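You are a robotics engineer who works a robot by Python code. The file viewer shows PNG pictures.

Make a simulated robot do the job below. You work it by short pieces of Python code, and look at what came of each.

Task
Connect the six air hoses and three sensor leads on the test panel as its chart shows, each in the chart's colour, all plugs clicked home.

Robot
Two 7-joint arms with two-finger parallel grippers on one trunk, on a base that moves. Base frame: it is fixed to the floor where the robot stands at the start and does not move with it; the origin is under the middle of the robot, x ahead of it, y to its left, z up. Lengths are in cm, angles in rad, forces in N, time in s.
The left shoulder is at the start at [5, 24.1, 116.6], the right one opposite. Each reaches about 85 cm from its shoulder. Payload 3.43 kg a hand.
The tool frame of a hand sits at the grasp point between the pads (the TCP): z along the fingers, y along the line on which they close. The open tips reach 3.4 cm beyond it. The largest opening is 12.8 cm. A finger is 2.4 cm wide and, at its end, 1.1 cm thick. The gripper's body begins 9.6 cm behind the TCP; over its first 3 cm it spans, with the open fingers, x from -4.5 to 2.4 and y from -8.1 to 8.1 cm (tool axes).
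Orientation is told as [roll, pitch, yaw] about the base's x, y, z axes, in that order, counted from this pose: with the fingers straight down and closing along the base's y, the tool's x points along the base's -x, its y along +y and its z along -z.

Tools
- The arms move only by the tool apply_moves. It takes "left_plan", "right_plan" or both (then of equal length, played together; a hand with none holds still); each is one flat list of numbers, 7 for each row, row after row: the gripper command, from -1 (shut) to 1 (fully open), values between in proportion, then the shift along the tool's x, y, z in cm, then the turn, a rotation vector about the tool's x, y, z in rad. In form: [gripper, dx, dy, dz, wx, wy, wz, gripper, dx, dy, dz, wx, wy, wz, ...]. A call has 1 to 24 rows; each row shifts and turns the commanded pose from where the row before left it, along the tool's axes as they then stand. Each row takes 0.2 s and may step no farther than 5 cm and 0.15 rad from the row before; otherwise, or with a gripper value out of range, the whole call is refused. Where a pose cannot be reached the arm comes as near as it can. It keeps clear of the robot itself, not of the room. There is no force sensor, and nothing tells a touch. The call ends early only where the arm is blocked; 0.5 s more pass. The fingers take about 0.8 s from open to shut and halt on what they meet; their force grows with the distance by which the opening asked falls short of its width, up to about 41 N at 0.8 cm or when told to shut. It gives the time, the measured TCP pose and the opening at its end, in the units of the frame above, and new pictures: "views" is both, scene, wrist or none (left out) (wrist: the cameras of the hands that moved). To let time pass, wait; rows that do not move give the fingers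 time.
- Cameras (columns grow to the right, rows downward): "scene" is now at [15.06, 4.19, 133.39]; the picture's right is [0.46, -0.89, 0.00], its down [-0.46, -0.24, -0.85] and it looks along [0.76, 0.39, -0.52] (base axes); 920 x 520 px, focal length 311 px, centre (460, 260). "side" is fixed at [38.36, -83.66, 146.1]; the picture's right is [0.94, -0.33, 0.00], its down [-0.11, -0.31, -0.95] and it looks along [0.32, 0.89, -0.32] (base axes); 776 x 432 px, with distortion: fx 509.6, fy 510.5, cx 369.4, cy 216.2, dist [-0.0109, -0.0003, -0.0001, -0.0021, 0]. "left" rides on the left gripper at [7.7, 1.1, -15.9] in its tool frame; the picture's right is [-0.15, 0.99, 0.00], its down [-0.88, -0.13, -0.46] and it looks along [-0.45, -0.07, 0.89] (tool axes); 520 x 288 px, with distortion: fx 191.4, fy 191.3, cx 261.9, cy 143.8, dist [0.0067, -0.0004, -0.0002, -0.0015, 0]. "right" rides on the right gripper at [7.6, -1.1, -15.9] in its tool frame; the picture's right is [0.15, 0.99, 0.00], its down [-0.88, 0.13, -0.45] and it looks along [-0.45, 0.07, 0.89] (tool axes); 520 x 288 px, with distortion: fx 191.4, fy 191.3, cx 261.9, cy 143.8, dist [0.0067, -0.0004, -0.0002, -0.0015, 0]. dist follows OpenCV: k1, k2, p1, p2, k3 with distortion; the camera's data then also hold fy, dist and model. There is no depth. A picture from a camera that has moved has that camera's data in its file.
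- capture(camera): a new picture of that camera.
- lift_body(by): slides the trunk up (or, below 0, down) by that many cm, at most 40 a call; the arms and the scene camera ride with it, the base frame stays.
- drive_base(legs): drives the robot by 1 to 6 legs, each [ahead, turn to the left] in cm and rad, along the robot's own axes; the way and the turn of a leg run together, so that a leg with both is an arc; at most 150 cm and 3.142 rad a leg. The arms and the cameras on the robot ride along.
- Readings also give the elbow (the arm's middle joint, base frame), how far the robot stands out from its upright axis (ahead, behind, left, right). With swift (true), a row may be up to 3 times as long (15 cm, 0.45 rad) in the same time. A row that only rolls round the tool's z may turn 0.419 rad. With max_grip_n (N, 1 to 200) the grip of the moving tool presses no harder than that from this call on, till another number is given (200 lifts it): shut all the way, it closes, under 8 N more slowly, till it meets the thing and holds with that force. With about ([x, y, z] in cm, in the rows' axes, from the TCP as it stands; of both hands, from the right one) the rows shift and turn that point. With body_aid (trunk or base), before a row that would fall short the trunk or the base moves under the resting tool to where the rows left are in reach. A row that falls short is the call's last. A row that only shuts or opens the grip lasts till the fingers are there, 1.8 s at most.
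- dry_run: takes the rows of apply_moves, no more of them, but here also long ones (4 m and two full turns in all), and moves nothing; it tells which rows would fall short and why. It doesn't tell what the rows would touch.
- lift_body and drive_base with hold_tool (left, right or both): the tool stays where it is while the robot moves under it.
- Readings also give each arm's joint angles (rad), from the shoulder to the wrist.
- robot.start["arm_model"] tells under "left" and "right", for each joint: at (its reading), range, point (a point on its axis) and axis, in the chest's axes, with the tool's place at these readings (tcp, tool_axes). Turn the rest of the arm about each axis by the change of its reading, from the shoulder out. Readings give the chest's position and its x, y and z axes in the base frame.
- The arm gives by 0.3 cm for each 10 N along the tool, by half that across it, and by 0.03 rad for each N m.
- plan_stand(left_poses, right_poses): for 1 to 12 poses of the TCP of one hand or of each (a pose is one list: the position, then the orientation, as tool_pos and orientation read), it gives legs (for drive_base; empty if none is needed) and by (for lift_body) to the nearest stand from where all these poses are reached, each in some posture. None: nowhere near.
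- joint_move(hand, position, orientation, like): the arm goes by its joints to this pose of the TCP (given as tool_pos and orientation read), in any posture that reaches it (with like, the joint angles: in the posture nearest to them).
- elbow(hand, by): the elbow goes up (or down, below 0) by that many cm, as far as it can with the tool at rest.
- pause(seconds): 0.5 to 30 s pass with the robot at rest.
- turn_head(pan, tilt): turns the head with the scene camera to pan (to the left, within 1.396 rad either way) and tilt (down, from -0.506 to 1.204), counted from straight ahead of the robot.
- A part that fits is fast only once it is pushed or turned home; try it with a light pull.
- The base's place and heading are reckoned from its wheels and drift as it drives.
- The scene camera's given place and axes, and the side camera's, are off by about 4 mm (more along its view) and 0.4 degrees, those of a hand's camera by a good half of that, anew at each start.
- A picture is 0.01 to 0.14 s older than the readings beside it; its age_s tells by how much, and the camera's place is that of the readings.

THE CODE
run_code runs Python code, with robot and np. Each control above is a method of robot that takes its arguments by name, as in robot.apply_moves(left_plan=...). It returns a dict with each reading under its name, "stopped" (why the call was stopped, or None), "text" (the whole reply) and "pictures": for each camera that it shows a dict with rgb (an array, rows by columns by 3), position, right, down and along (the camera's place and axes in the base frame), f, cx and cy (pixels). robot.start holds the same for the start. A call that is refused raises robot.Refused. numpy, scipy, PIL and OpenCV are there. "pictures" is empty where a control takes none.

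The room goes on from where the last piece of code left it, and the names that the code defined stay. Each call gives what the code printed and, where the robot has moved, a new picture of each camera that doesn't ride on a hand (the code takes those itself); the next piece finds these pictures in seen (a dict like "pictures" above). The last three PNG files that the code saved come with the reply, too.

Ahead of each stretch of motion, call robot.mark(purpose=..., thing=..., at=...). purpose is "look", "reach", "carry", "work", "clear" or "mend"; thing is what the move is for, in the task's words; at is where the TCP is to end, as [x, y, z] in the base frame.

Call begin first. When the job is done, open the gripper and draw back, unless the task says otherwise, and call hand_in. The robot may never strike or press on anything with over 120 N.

Request:
begin()

```text
The code runs in /workdir/runs/start0.
time_s: 0.0
left_tool_pos: [41.38, 37.36, 100.01]
left_orientation: [0.0, 0.0, 0.002]
left_width: 12.82
left_joint angles: [-0.51, 2.135, 0.431, 1.873, 2.005, -1.299, 0.503]
left_elbow: [14.74, 49.64, 130.93]
right_tool_pos: [30.09, -4.5, 137.56]
right_orientation: [0.002, -0.002, 0.0]
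right_width: 12.8
right_joint angles: [2.901, 0.079, -2.105, 1.058, -0.272, 2.011, -2.239]
right_elbow: [13.33, -24.82, 146.53]
trunk travel left (down, up): [-33.8, 6.3]
robot x, y, heading: [-0.53, 0.22, 0.004]
stands out: [46.0, 28.0, 57.2, 32.2]
chest position: [-0.02, -0.06, 116.59]
chest axes: [[1.0, 0.0, 0.0], [0.0, 1.0, 0.0], [0.0, 0.0, 1.0]]
head pan, tilt: [0.48, 0.548]
at 0 s; pictures: scene, side
```

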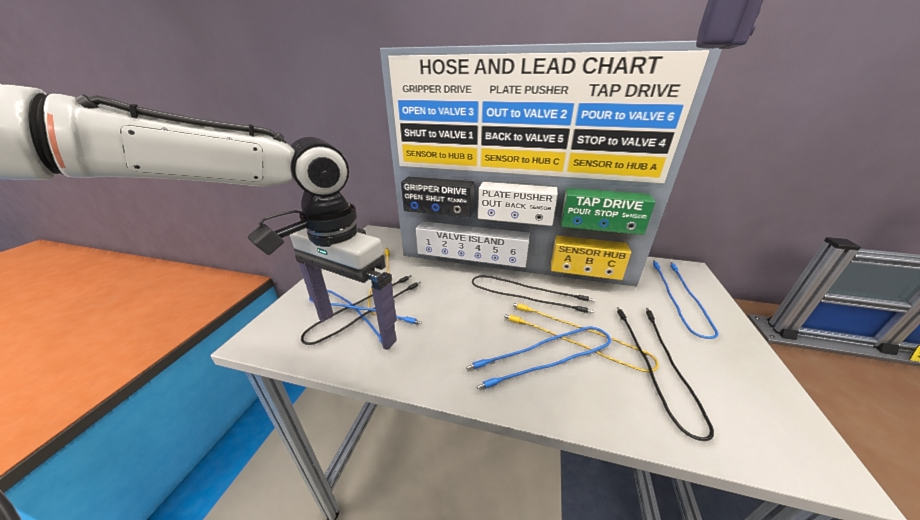

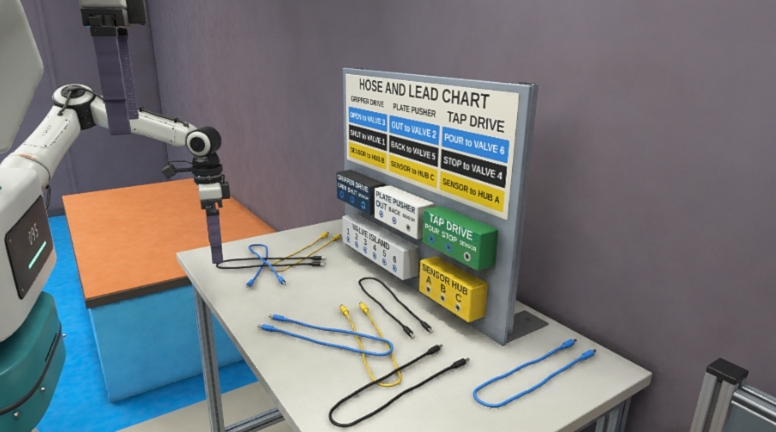

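```python
import cv2, numpy as np, os, json
from PIL import Image
print(os.getcwd())
S=robot.start
print(S.keys())
for k,v in S['pictures'].items():
    print(k,{a:(b if a!='rgb' else b.shape) for a,b in v.items()})
print(S['arm_model'])
def save(rgb,name,box=None,s=1):
    im=Image.fromarray(rgb)
    if box: im=im.crop(box)
    if s!=1: im=im.resize((int(im.width*s),int(im.height*s)),Image.BICUBIC)
    im.save(name)
save(S['pictures']['scene']['rgb'],'a.png',(370,30,730,310),4)
save(S['pictures']['side']['rgb'],'b.png',(180,150,660,432),3)
l=robot.capture(camera='left'); r=robot.capture(camera='right')
print(l.keys())
L=l['pictures']['left'];R=r['pictures']['right']
save(np.vstack([L['rgb'],R['rgb']]),'c.png',None,2)
print({a:b for a,b in L.items() if a!='rgb'})
```

```text
/workdir/runs/start0
dict_keys(['stopped', 'text', 'time_s', 'left_tool_pos', 'left_orientation', 'left_width', 'left_joint angles', 'left_elbow', 'right_tool_pos', 'right_orientation', 'right_width', 'right_joint angles', 'right_elbow', 'trunk travel left (down, up)', 'robot x, y, heading', 'stands out', 'chest position', 'chest axes', 'head pan, tilt', 'pictures', 'arm_model'])
scene {'position': array([ 15.06,   4.19, 133.39]), 'right': array([ 0.4611, -0.8874,  0.    ]), 'down': array([-0.4622, -0.2402, -0.8536]), 'along': array([ 0.7575,  0.3936, -0.5209]), 'f': 311.1, 'cx': 460.0, 'cy': 260.0, 'age_s': 0.051, 'rgb': (520, 920, 3)}
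right {'position': array([ 22.52,  -5.75, 153.4 ]), 'right': array([-0.1463,  0.9892,  0.001 ]), 'down': array([0.8805, 0.1298, 0.4561]), 'along': array([ 0.451 ,  0.0677, -0.8899]), 'f': 191.4, 'cx': 261.9, 'cy': 143.8, 'fy': 191.3, 'dist': array([ 0.0067, -0.0004, -0.0002, -0.0015,  0.    ]), 'model': 'radial', 'age_s': 0.031, 'rgb': (288, 520, 3)}
left {'position': array([ 33.65,  38.46, 115.93]), 'right': array([1.444e-01, 9.895e-01, 1.000e-04]), 'down': array([ 0.8805, -0.1285,  0.4563]), 'along': array([ 0.4516, -0.0657, -0.8898]), 'f': 191.4, 'cx': 261.9, 'cy': 143.8, 'fy': 191.3, 'dist': array([ 0.0067, -0.0004, -0.0002, -0.0015,  0.    ]), 'model': 'radial', 'age_s': 0.03, 'rgb': (288, 520, 3)}
side {'position': array([ 38.36, -83.66, 146.1 ]), 'right': array([ 0.9425, -0.3343,  0.    ]), 'down': array([-0.1086, -0.3062, -0.9457]), 'along': array([ 0.3162,  0.8913, -0.3249]), 'f': 509.6, 'cx': 369.4, 'cy': 216.2, 'fy': 510.5, 'dist': array([-0.0109, -0.0003, -0.0001, -0.0021,  0.    ]), 'model': 'radial', 'age_s': 0.089, 'rgb': (432, 776, 3)}
{'left': {'at': [-0.50946, 2.13506, 0.43022, 1.87274, 2.00486, -1.29905, 0.50353], 'range': [[-1.15192, 2.96706], [-0.40143, 2.56563], [-2.56563, 2.56563], [0.03491, 2.51327], [-2.86234, 2.86234], [-2.00713, 2.00713], [-3.00197, 3.00197]], 'point': [[5.0, 17.68, 0.0], [5.0, 24.12, 0.0], [7.43, 31.97, 4.34], [15.02, 49.86, 14.2], [24.19, 46.89, 12.44], [41.41, 37.42, 6.96], [41.41, 37.42, 1.46]], 'axis': [[0.0, -1.0, 0.0], [0.873, 0.0, -0.4878], [-0.2609, -0.845, -0.4669], [-0.0104, 0.486, -0.8739], [-0.8441, 0.4643, 0.2683], [-0.482, -0.8762, -0.0004], [-0.0003, -0.0003, 1.0]], 'slides': [False, False, False, False, False, False, False], 'tcp': [41.42, 37.42, -16.64], 'tool_axes': [[-1.0, -0.0005, -0.0003], [-0.0005, 1.0, 0.0003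], [0.0003, 0.0003, -1.0]]}, 'right': {'at': [2.90109, 0.07802, -2.10522, 1.05749, -0.27262, 2.00992, -2.24013], 'range': [[-1.15192, 2.96706], [-0.40143, 2.56563], [-2.56563, 2.56563], [0.03491, 2.51327], [-2.86234, 2.86234], [-2.00713, 2.00713], [-3.00197, 3.00197]], 'point': [[5.0, -17.67, 0.0], [5.0, -24.11, 0.0], [7.21, -24.84, 9.0], [13.38, -24.82, 29.9], [18.69, -18.99, 35.74], [30.14, -4.52, 44.44], [30.15, -4.52, 38.94]], 'axis': [[0.0, -1.0, 0.0], [0.9712, 0.0, -0.2382], [0.2375, -0.078, 0.9683], [-0.8263, 0.5079, 0.2436], [0.5615, 0.7091, 0.4265], [-0.784, 0.6208, 0.0001], [0.0009, 0.0012, -1.0]], 'slides': [False, False, False, False, False, False, False], 'tcp': [30.16, -4.49, 20.84], 'tool_axes': [[-1.0, 0.0005, -0.0009], [0.0005, 1.0, 0.0012], [0.0009, 0.0012, -1.0]]}}
dict_keys(['stopped', 'text', 'taken', 'pictures'])
{'position': array([ 33.65,  38.46, 115.93]), 'right': array([1.444e-01, 9.895e-01, 1.000e-04]), 'down': array([ 0.8805, -0.1285,  0.4563]), 'along': array([ 0.4516, -0.0657, -0.8898]), 'f': 191.4, 'cx': 261.9, 'cy': 143.8, 'fy': 191.3, 'dist': array([ 0.0067, -0.0004, -0.0002, -0.0015,  0.    ]), 'model': 'radial', 'age_s': 0.03}
at 0 s; pictures: a.png, b.png, c.png
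```

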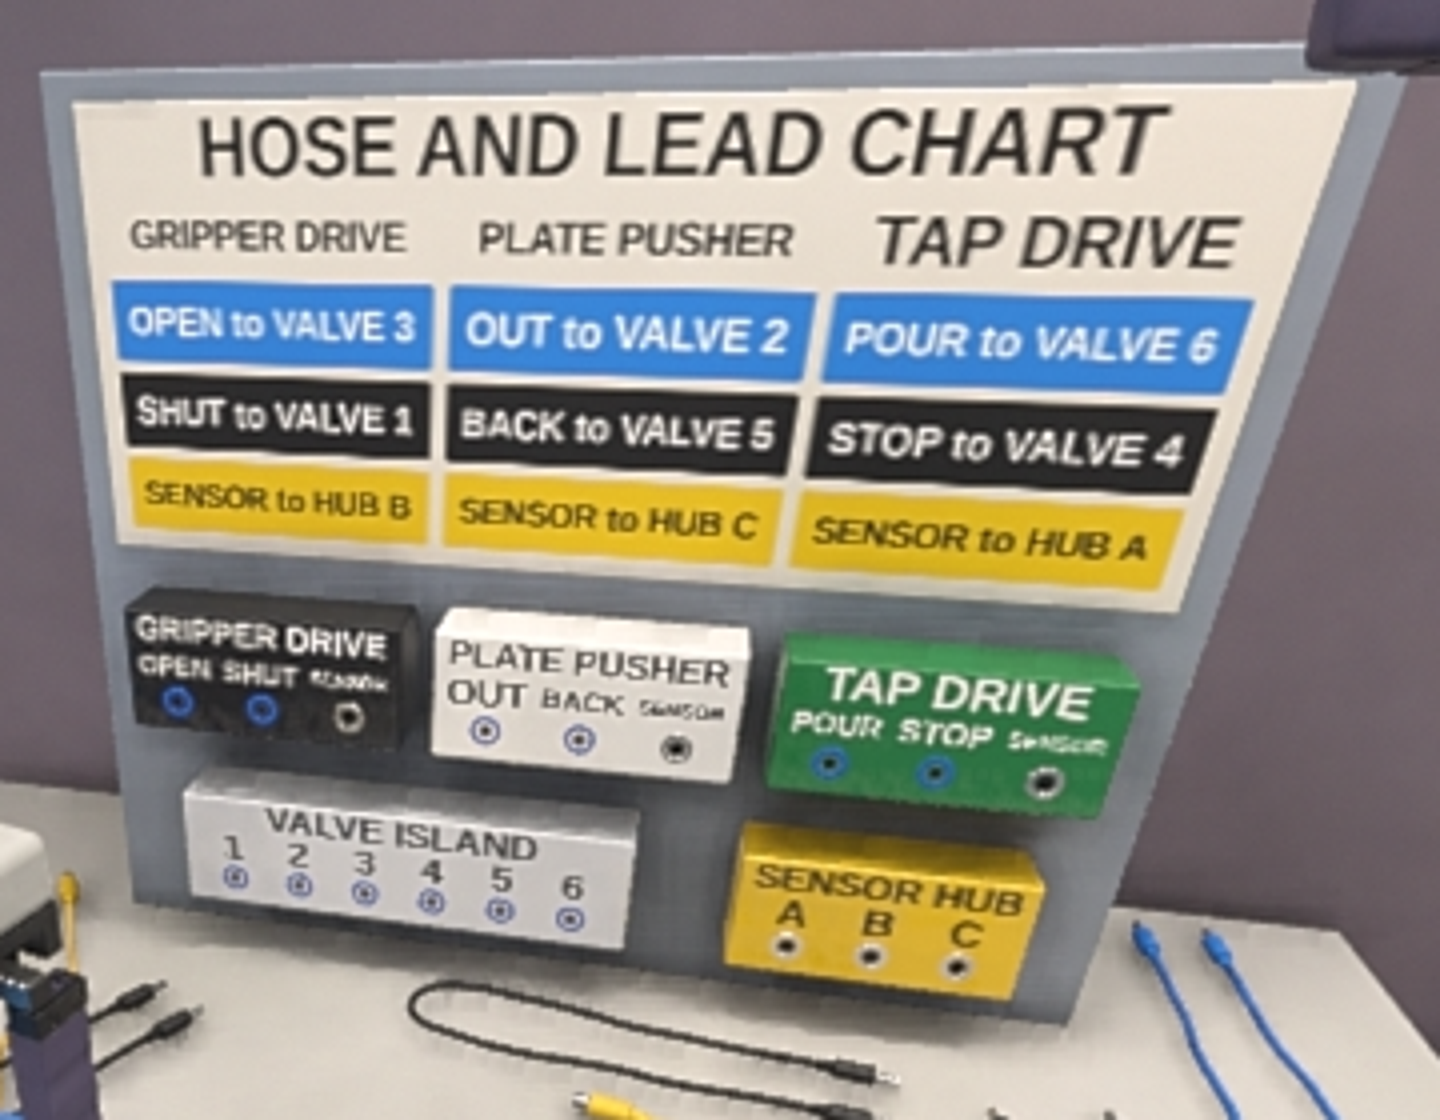

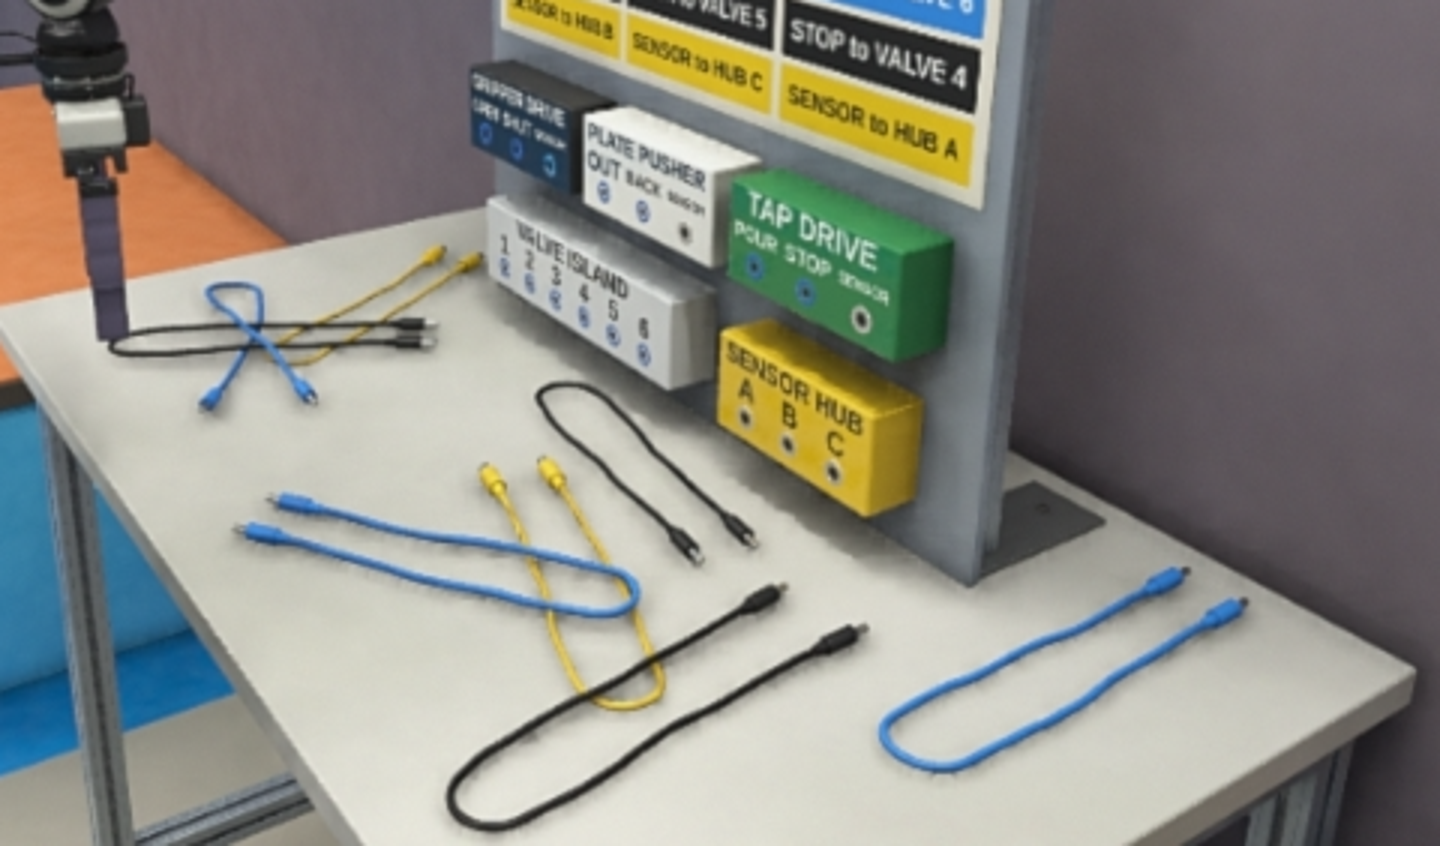

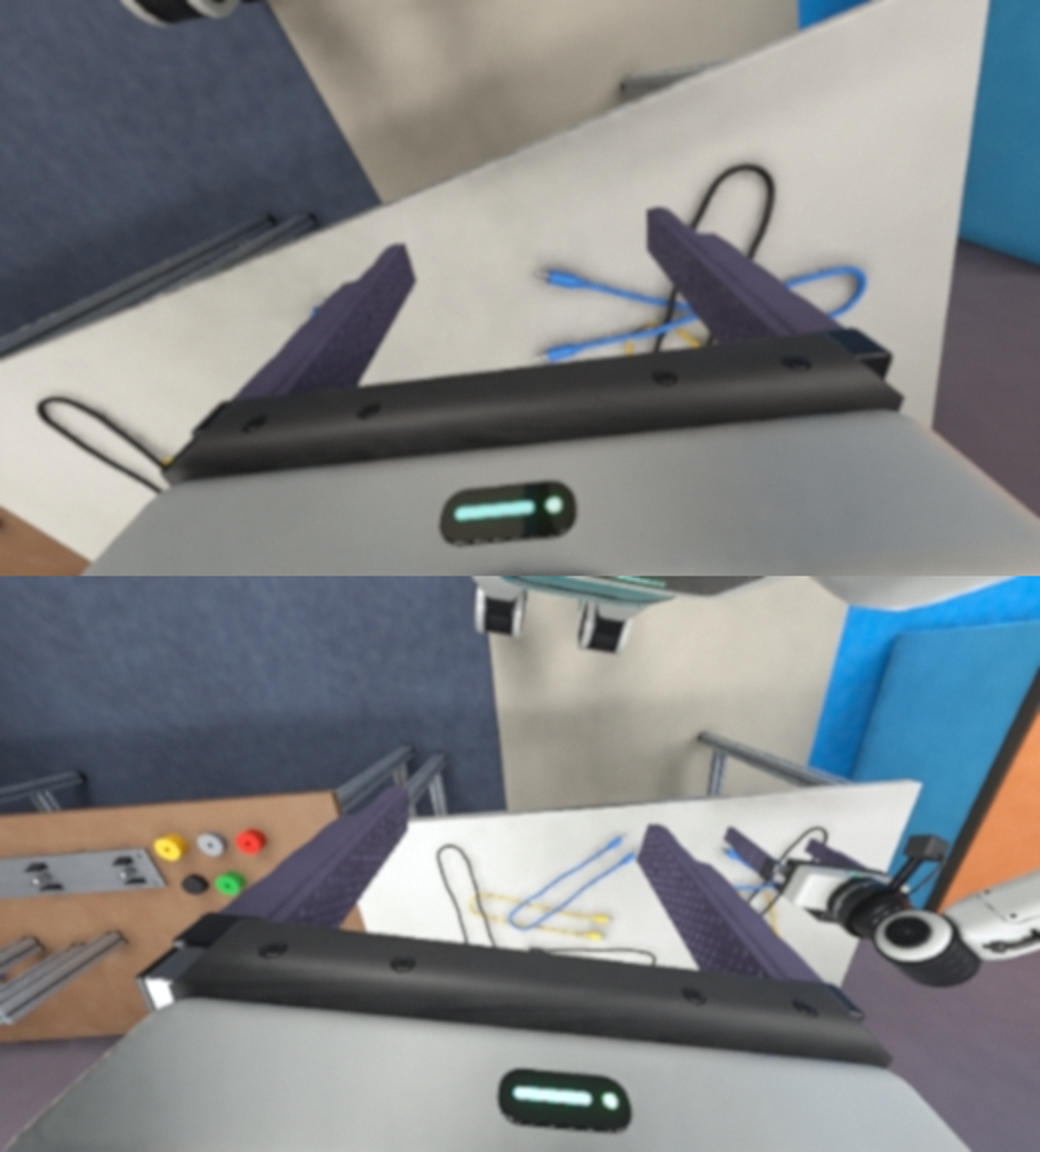

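```python
def cap(cam,n=1):
    ps=[robot.capture(camera=cam)['pictures'][cam] for i in range(n)]
    p=dict(ps[-1]); p['rgb']=np.clip(np.mean([q['rgb'].astype(float) for q in ps],0)+.5,0,255).astype(np.uint8)
    return p
import time
t=time.time()
sc0=cap('scene',4); sd0=cap('side',4)
print(time.time()-t)
save(sc0['rgb'],'a.png',(200,200,520,420),5)
save(sd0['rgb'],'b.png',(170,190,420,330),6)
save(sc0['rgb'],'c.png',(440,220,800,460),4)
```

```text
8.491931676864624
at 0 s; pictures: a.png, b.png, c.png
```

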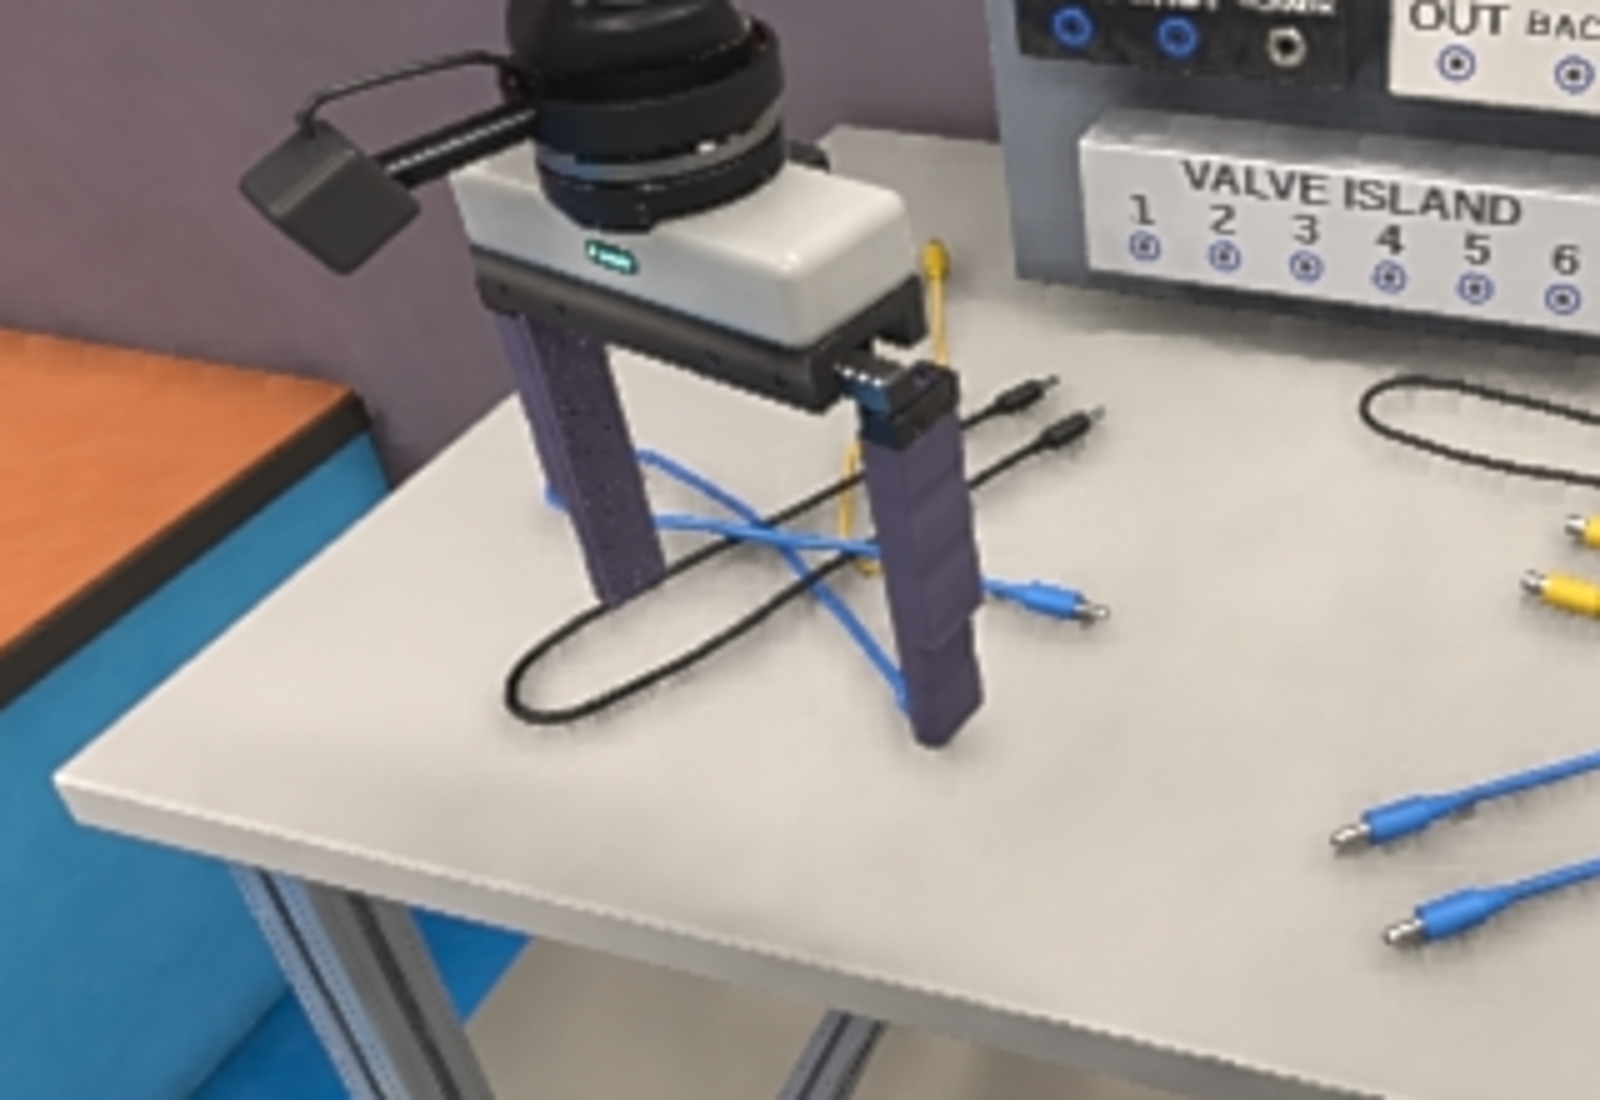

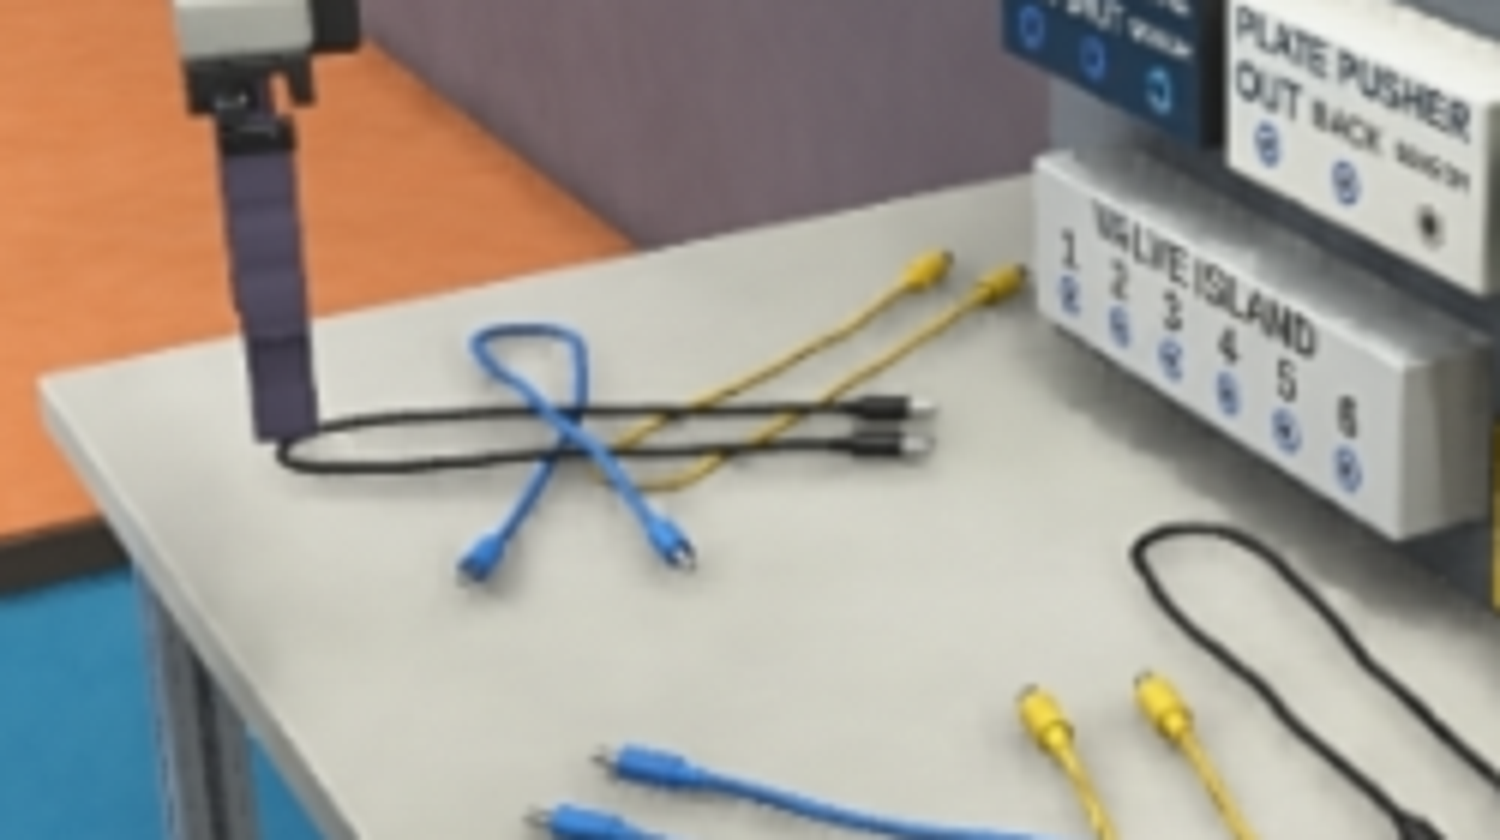

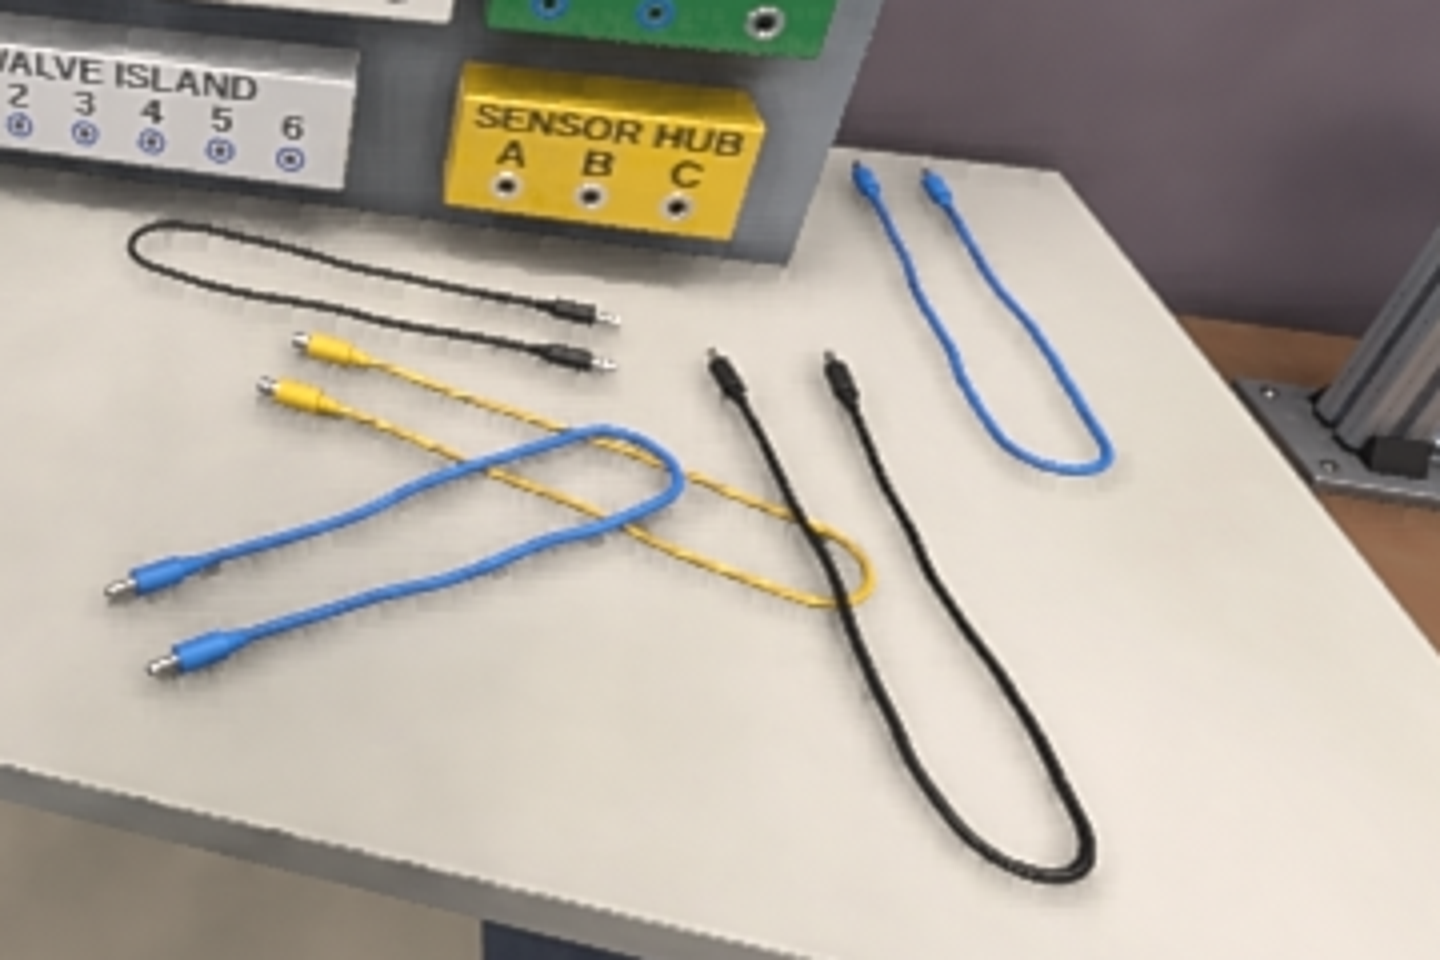

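```python
from scipy.spatial.transform import Rotation as Rot
from scipy.optimize import least_squares
def camK(c):
    return np.array([[c['f'],0,c['cx']],[0,c.get('fy',c['f']),c['cy']],[0,0,1.]]), np.array(c.get('dist',np.zeros(5)),float)
def camR(c): 
    M=np.array([c['right'],c['down'],c['along']],float).T
    u,_,vt=np.linalg.svd(M); return u@vt
def ray(c,uv):
    K,d=camK(c)
    p=cv2.undistortPoints(np.array([[uv]],float),K,d)[0,0]
    v=camR(c)@np.array([p[0],p[1],1]); return np.array(c['position'],float),v/np.linalg.norm(v)
def proj(c,P):
    K,d=camK(c); P=np.atleast_2d(np.array(P,float))
    X=(P-c['position'])@camR(c)
    uv,_=cv2.projectPoints(X.reshape(-1,1,3),np.zeros(3),np.zeros(3),K,d)
    uv=uv.reshape(-1,2)
    return uv[0] if len(uv)==1 else uv
def tri(obs):
    A=np.zeros((3,3));b=np.zeros(3)
    for c,uv in obs:
        o,v=ray(c,uv);M=np.eye(3)-np.outer(v,v);A+=M;b+=M@o
    P=np.linalg.solve(A,b)
    return P,[np.round(proj(c,P)-uv,1) for c,uv in obs]
def onz(c,uv,z):
    o,v=ray(c,uv);return o+v*(z-o[2])/v[2]
def onplane(c,uv,p0,n):
    o,v=ray(c,uv);return o+v*((p0-o)@n)/(v@n)
np.set_printoptions(precision=2,suppress=True,linewidth=160)
names=['G1','G2','G3','P1','P2','P3','T1','T2','T3','V1','V2','V3','V4','V5','V6','HA','HB','HC']
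a=[(177,702),(261,709),(349,716),(485,731),(579,739),(676,748),(829,763),(935,772),(1044,781),(235,877),(299,885),(364,893),(431,901),(500,910),(570,918),(786,945),(870,956),(957,966)]
b=[(486,132),(516,148),(549,164),(604,191),(643,211),(685,232),(754,267),(805,292),(861,319),(505,267),(530,283),(556,299),(584,317),(613,335),(644,355),(745,417),(788,443),(833,471)]
sock_px={}
for n,p,q in zip(names,a,b):
    u=(370+p[0]/4,30+p[1]/4);w=(180+q[0]/3,150+q[1]/3)
    sock_px[n]=(u,w)
    print(n,*tri([(sc0,u),(sd0,w)]))
# plugs
def s1(p): return (440+p[0]/4,220+p[1]/4)
def s2(p): return (180+p[0]/3,150+p[1]/3)
for n,p,q in [('blueM1',(160,574),(293,502)),('blueM2',(202,651),(262,533)),('yM1',(330,349),(551,473)),('yM2',(297,394),(492,479)),('kP1',(573,311),(737,527)),('kP2',(568,358),(684,543)),('kF1',(727,375),(762,598)),('kF2',(841,378),(838,638)),('bR1',(866,180),(1165,580)),('bR2',(936,187),(1226,611)),('corner',(1058,173),(1415,668))]:
    print(n,*tri([(sc0,s1(p)),(sd0,s2(q))]))
print(tri([(sc0,(200+55/5,200+775/5)),(sd0,(170+40/6,190+378/6))]))
print('panel BR',tri([(sc0,s1((787,265))),(sd0,s2((972,586)))]))
```

```text
G1 [ 77.29  49.88 104.25] [array([-0.2, -3.1]), array([-0.6,  2.7])]
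G2 [ 78.5   44.27 104.27] [array([-0.1, -2.7]), array([-0.6,  2.4])]
G3 [ 79.77  38.61 104.34] [array([-0.1, -2.6]), array([-0.6,  2.3])]
P1 [ 81.81  30.28 104.22] [array([-0. , -2.7]), array([-0.6,  2.5])]
P2 [ 83.11  24.71 104.21] [array([-0. , -2.5]), array([-0.6,  2.3])]
P3 [ 84.4   19.15 104.2 ] [array([ 0. , -2.3]), array([-0.6,  2.3])]
T1 [ 86.27  10.72 104.19] [array([ 0. , -2.2]), array([-0.6,  2.2])]
T2 [ 87.55   5.15 104.23] [array([ 0.1, -2.1]), array([-0.6,  2.1])]
T3 [ 88.91  -0.39 104.26] [array([ 0.1, -1.9]), array([-0.6,  2. ])]
V1 [77.88 46.56 91.77] [array([-0. , -2.6]), array([-0.9,  2.4])]
V2 [78.94 42.07 91.74] [array([ 0. , -2.5]), array([-0.8,  2.3])]
V3 [79.96 37.6  91.77] [array([ 0. , -2.5]), array([-0.8,  2.3])]
V4 [81.05 33.13 91.72] [array([ 0. , -2.3]), array([-0.8,  2.2])]
V5 [82.04 28.59 91.74] [array([ 0. , -2.3]), array([-0.8,  2.2])]
V6 [83.13 24.13 91.71] [array([ 0. , -2.1]), array([-0.8,  2. ])]
HA [86.11 10.96 91.79] [array([ 0. , -2.1]), array([-0.8,  2.1])]
HB [87.27  6.09 91.78] [array([ 0. , -2.2]), array([-0.9,  2.3])]
HC [88.36  1.2  91.84] [array([-0. , -2.1]), array([-0.9,  2.2])]
blueM1 [52.53 19.36 86.49] [array([ 0.2, -2.5]), array([-1.3,  1.7])]
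blueM2 [49.64 16.01 86.32] [array([ 0.2, -2.8]), array([-1.4,  1.7])]
yM1 [72.53 17.43 86.12] [array([ 0. , -2.3]), array([-1.1,  2. ])]
yM2 [67.78 17.84 86.26] [array([ 0.1, -2.5]), array([-1.2,  2.1])]
kP1 [82.94  5.3  86.05] [array([-0. , -2.1]), array([-1. ,  2.1])]
kP2 [78.47  4.86 85.87] [array([-0. , -2.3]), array([-1.1,  2.2])]
kF1 [80.68 -3.49 86.07] [array([-0.1, -1.8]), array([-0.9,  1.8])]
kF2 [83.36 -9.29 86.07] [array([-0.1, -1.7]), array([-0.9,  1.8])]
bR1 [108.32 -10.97  85.96] [array([-0. , -1.5]), array([-0.7,  1.9])]
bR2 [109.71 -15.4   85.91] [array([-0. , -1.5]), array([-0.7,  2. ])]
corner [117.64 -23.83  85.12] [array([ 0. , -1.5]), array([-0.7,  2.2])]
(array([30.63, 67.25, 86.07]), [array([ 1.3, -3.3]), array([-1.5,  1.6])])
panel BR (array([95.57, -6.38, 85.34]), [array([-0. , -2.1]), array([-1. ,  2.5])])
at 0 s; pictures: none, as the robot has not moved
```

```python
save(sc0['rgb'],'a.png',None,2)
R0=cap('right',2);L0=cap('left',2)
save(R0['rgb'],'b.png',None,3.5)
save(sd0['rgb'],'c.png',None,2.3)
```

```text
at 0 s; pictures: a.png, b.png, c.png
```

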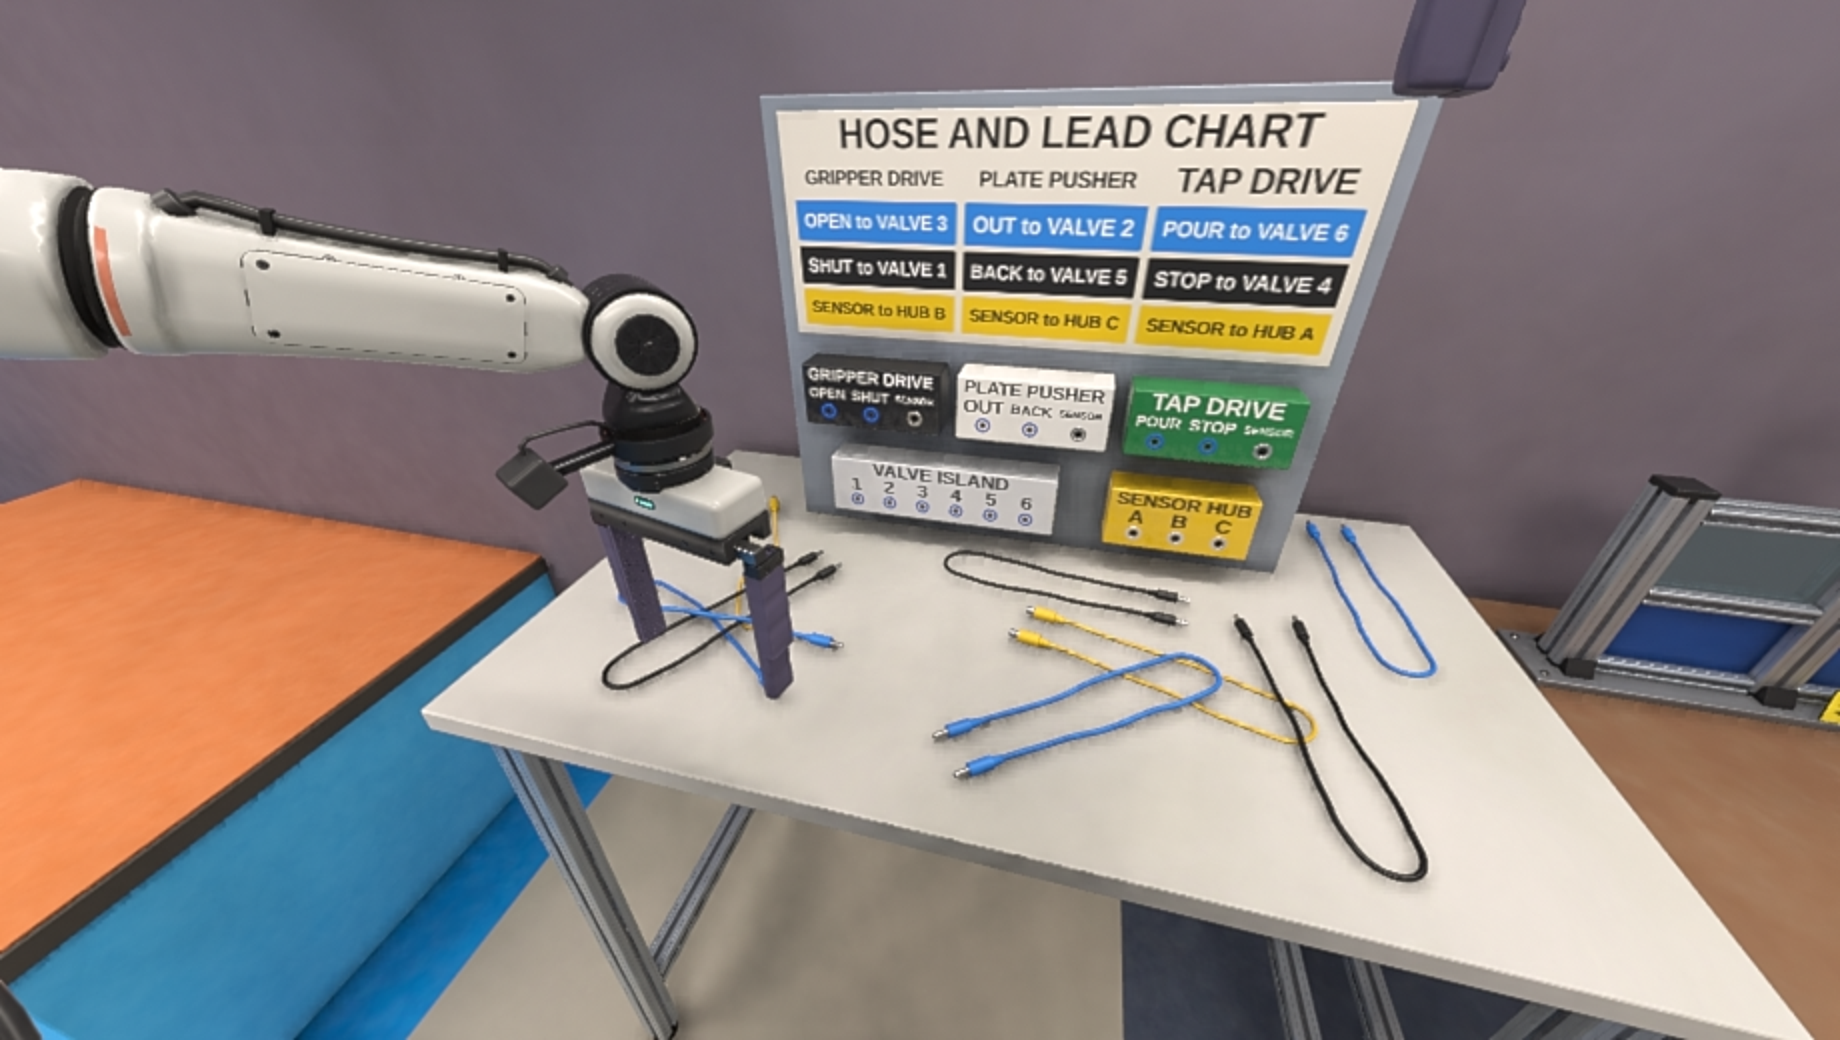

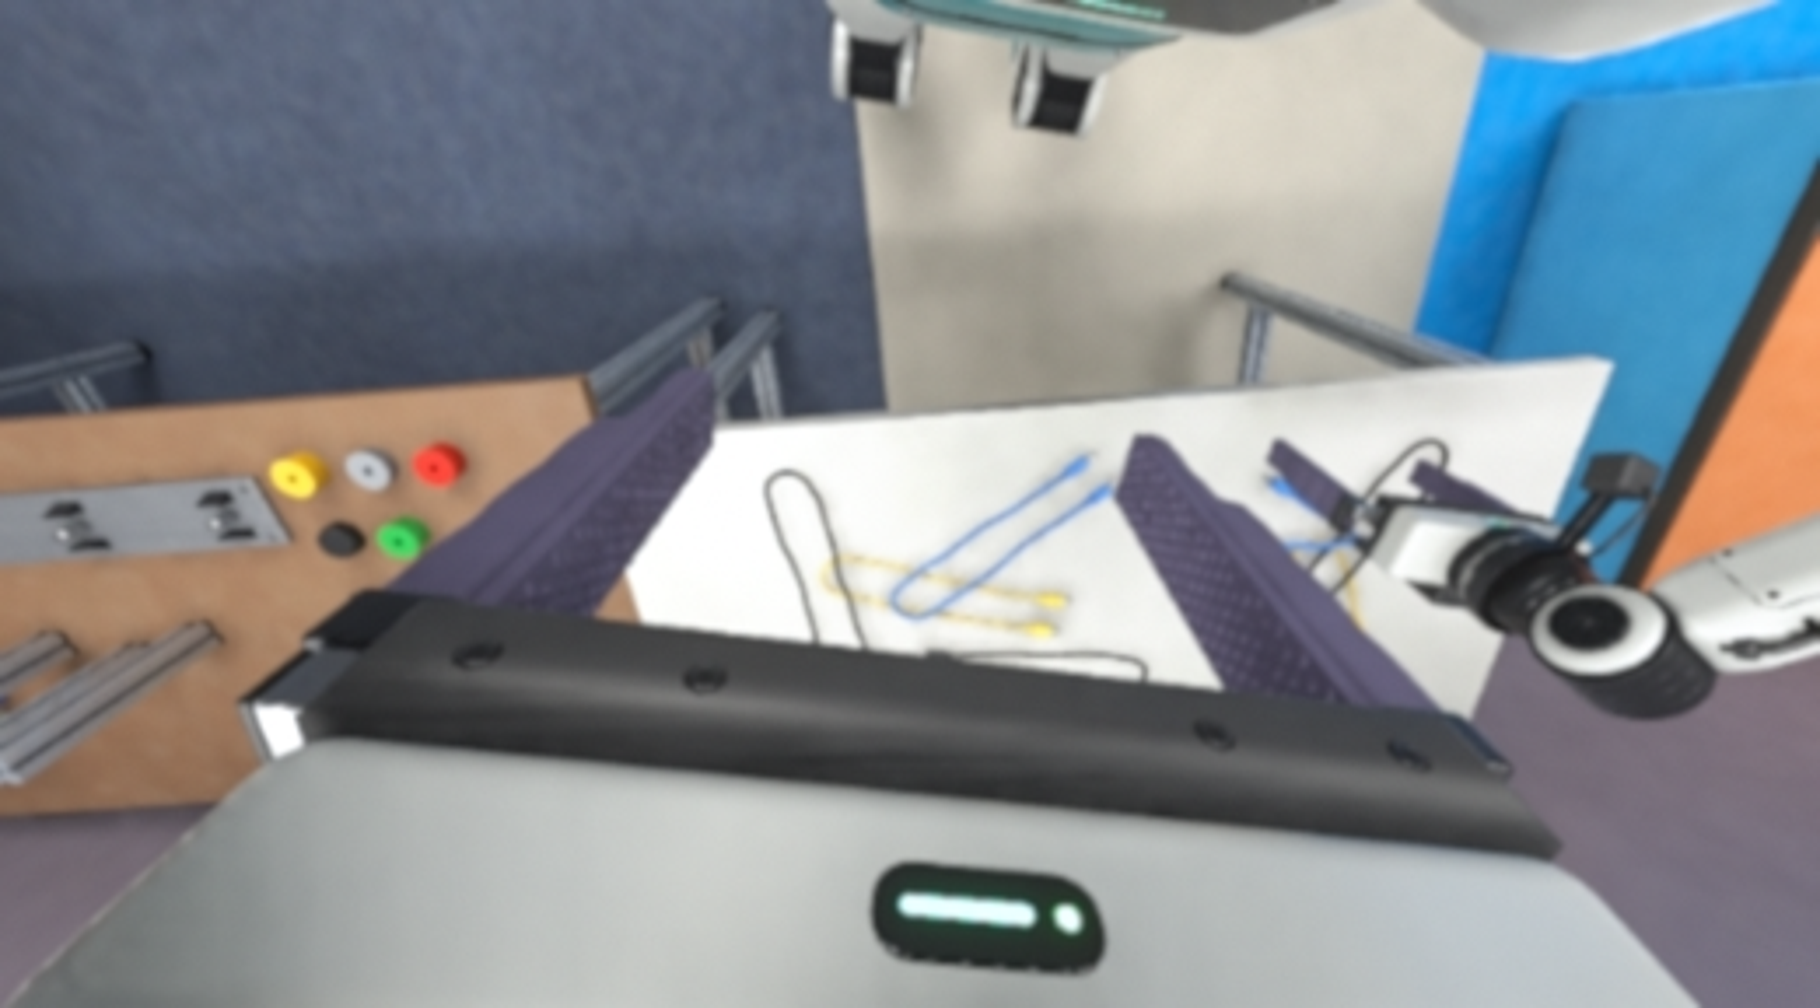

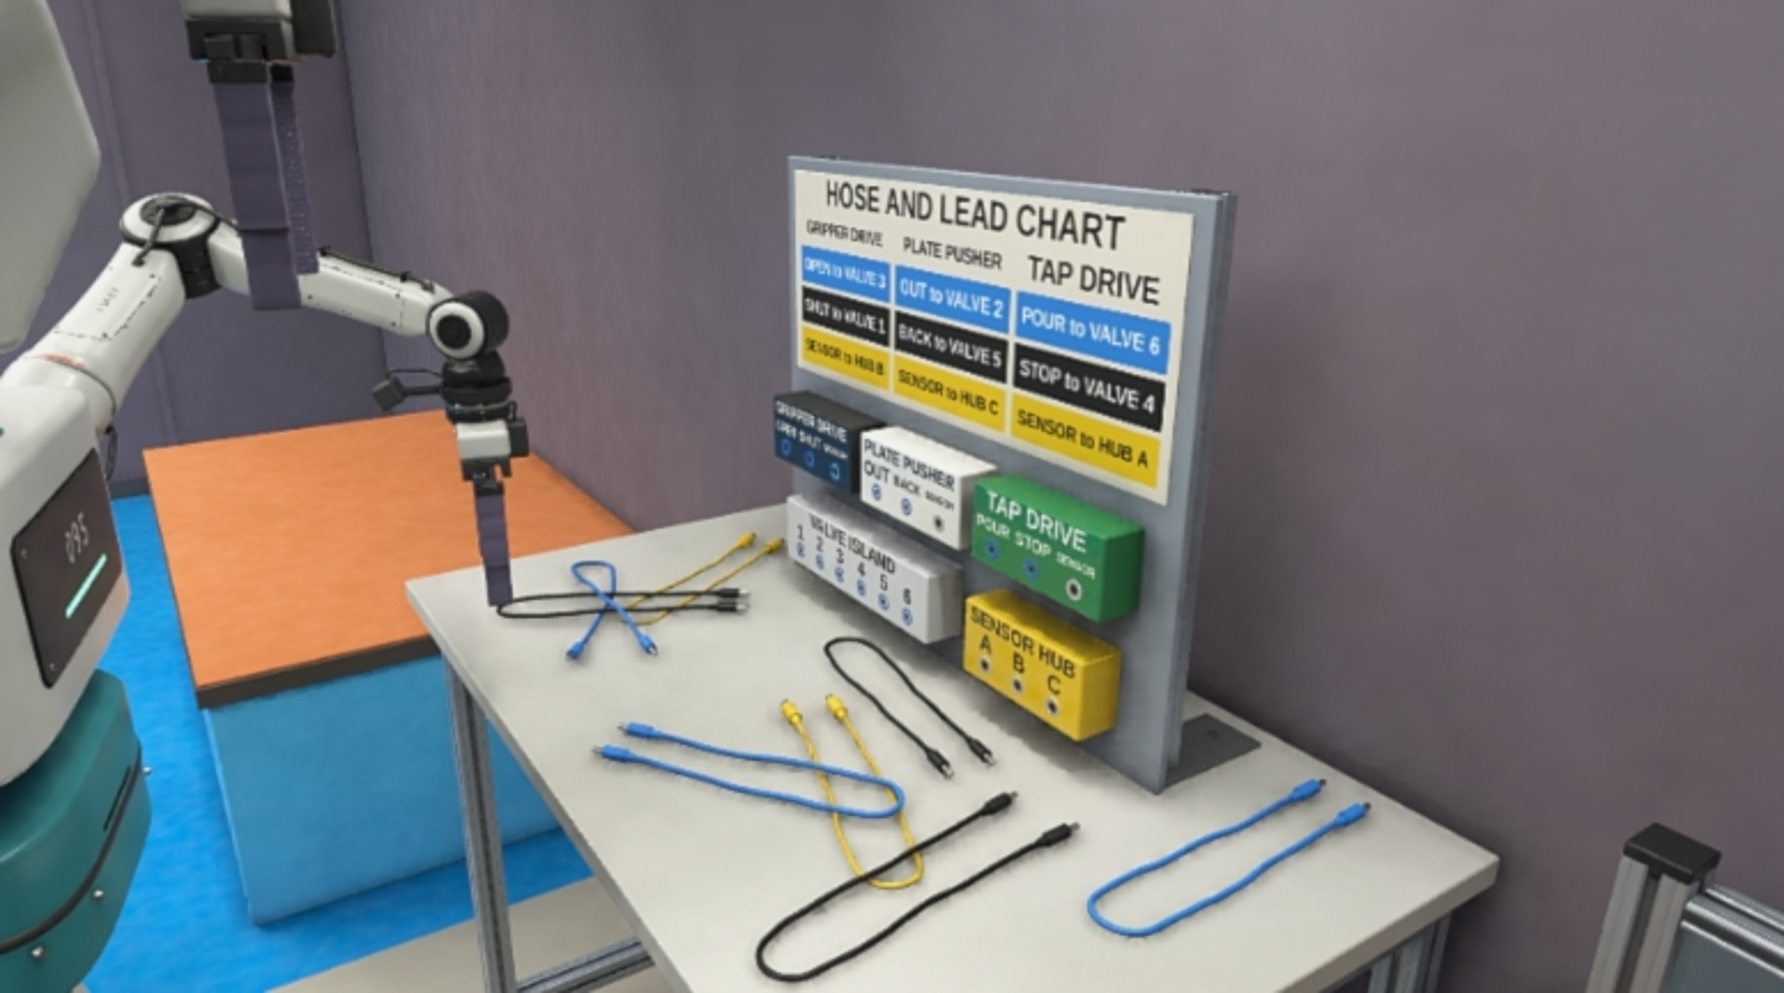

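```python
YAW=0.2254
def PF(yaw=None):
    yaw=YAW if yaw is None else yaw
    return np.array([np.cos(yaw),np.sin(yaw),0]),np.array([-np.sin(yaw),np.cos(yaw),0])
U,W=PF(); EZ=np.array([0,0,1.])
def B(u,w,z): return U*u+W*w+EZ*z
def toP(P): P=np.asarray(P); return np.array([P@U,P@W,P[...,2]]).T
def topdown(c,z=85.8,ur=(38,115),wr=(-56,64),s=12,grid=10):
    us=np.arange(ur[1],ur[0],-1/s)-.5/s; ws=np.arange(wr[1],wr[0],-1/s)-.5/s
    ww,uu=np.meshgrid(ws,us)
    P=uu[...,None]*U+ww[...,None]*W+EZ*z
    uv=proj(c,P.reshape(-1,3)).reshape(len(us),len(ws),2).astype(np.float32)-.5
    im=cv2.remap(c['rgb'],uv[...,0],uv[...,1],cv2.INTER_CUBIC)
    behind=((P-c['position'])@c['along'])<1
    im[behind]=0
    if grid:
        ov=im.copy()
        for u in np.arange(np.ceil(ur[0]/grid)*grid,ur[1],grid):
            y=int((ur[1]-u)*s);cv2.line(ov,(0,y),(im.shape[1],y),(255,0,0),1);cv2.putText(im,'%g'%u,(2,y-2),0,.5,(200,0,0),1);cv2.putText(ov,'%g'%u,(2,y-2),0,.5,(200,0,0),1)
        for w in np.arange(np.ceil(wr[0]/grid)*grid,wr[1],grid):
            x=int((wr[1]-w)*s);cv2.line(ov,(x,0),(x,im.shape[0]),(255,0,0),1);cv2.putText(im,'%g'%w,(x+2,im.shape[0]-4),0,.5,(200,0,0),1);cv2.putText(ov,'%g'%w,(x+2,im.shape[0]-4),0,.5,(200,0,0),1)
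        im=cv2.addWeighted(im,.75,ov,.25,0)
    return im
save(topdown(sc0),'a.png');save(topdown(sd0),'b.png')
```

```text
at 0 s; pictures: a.png, b.png
```

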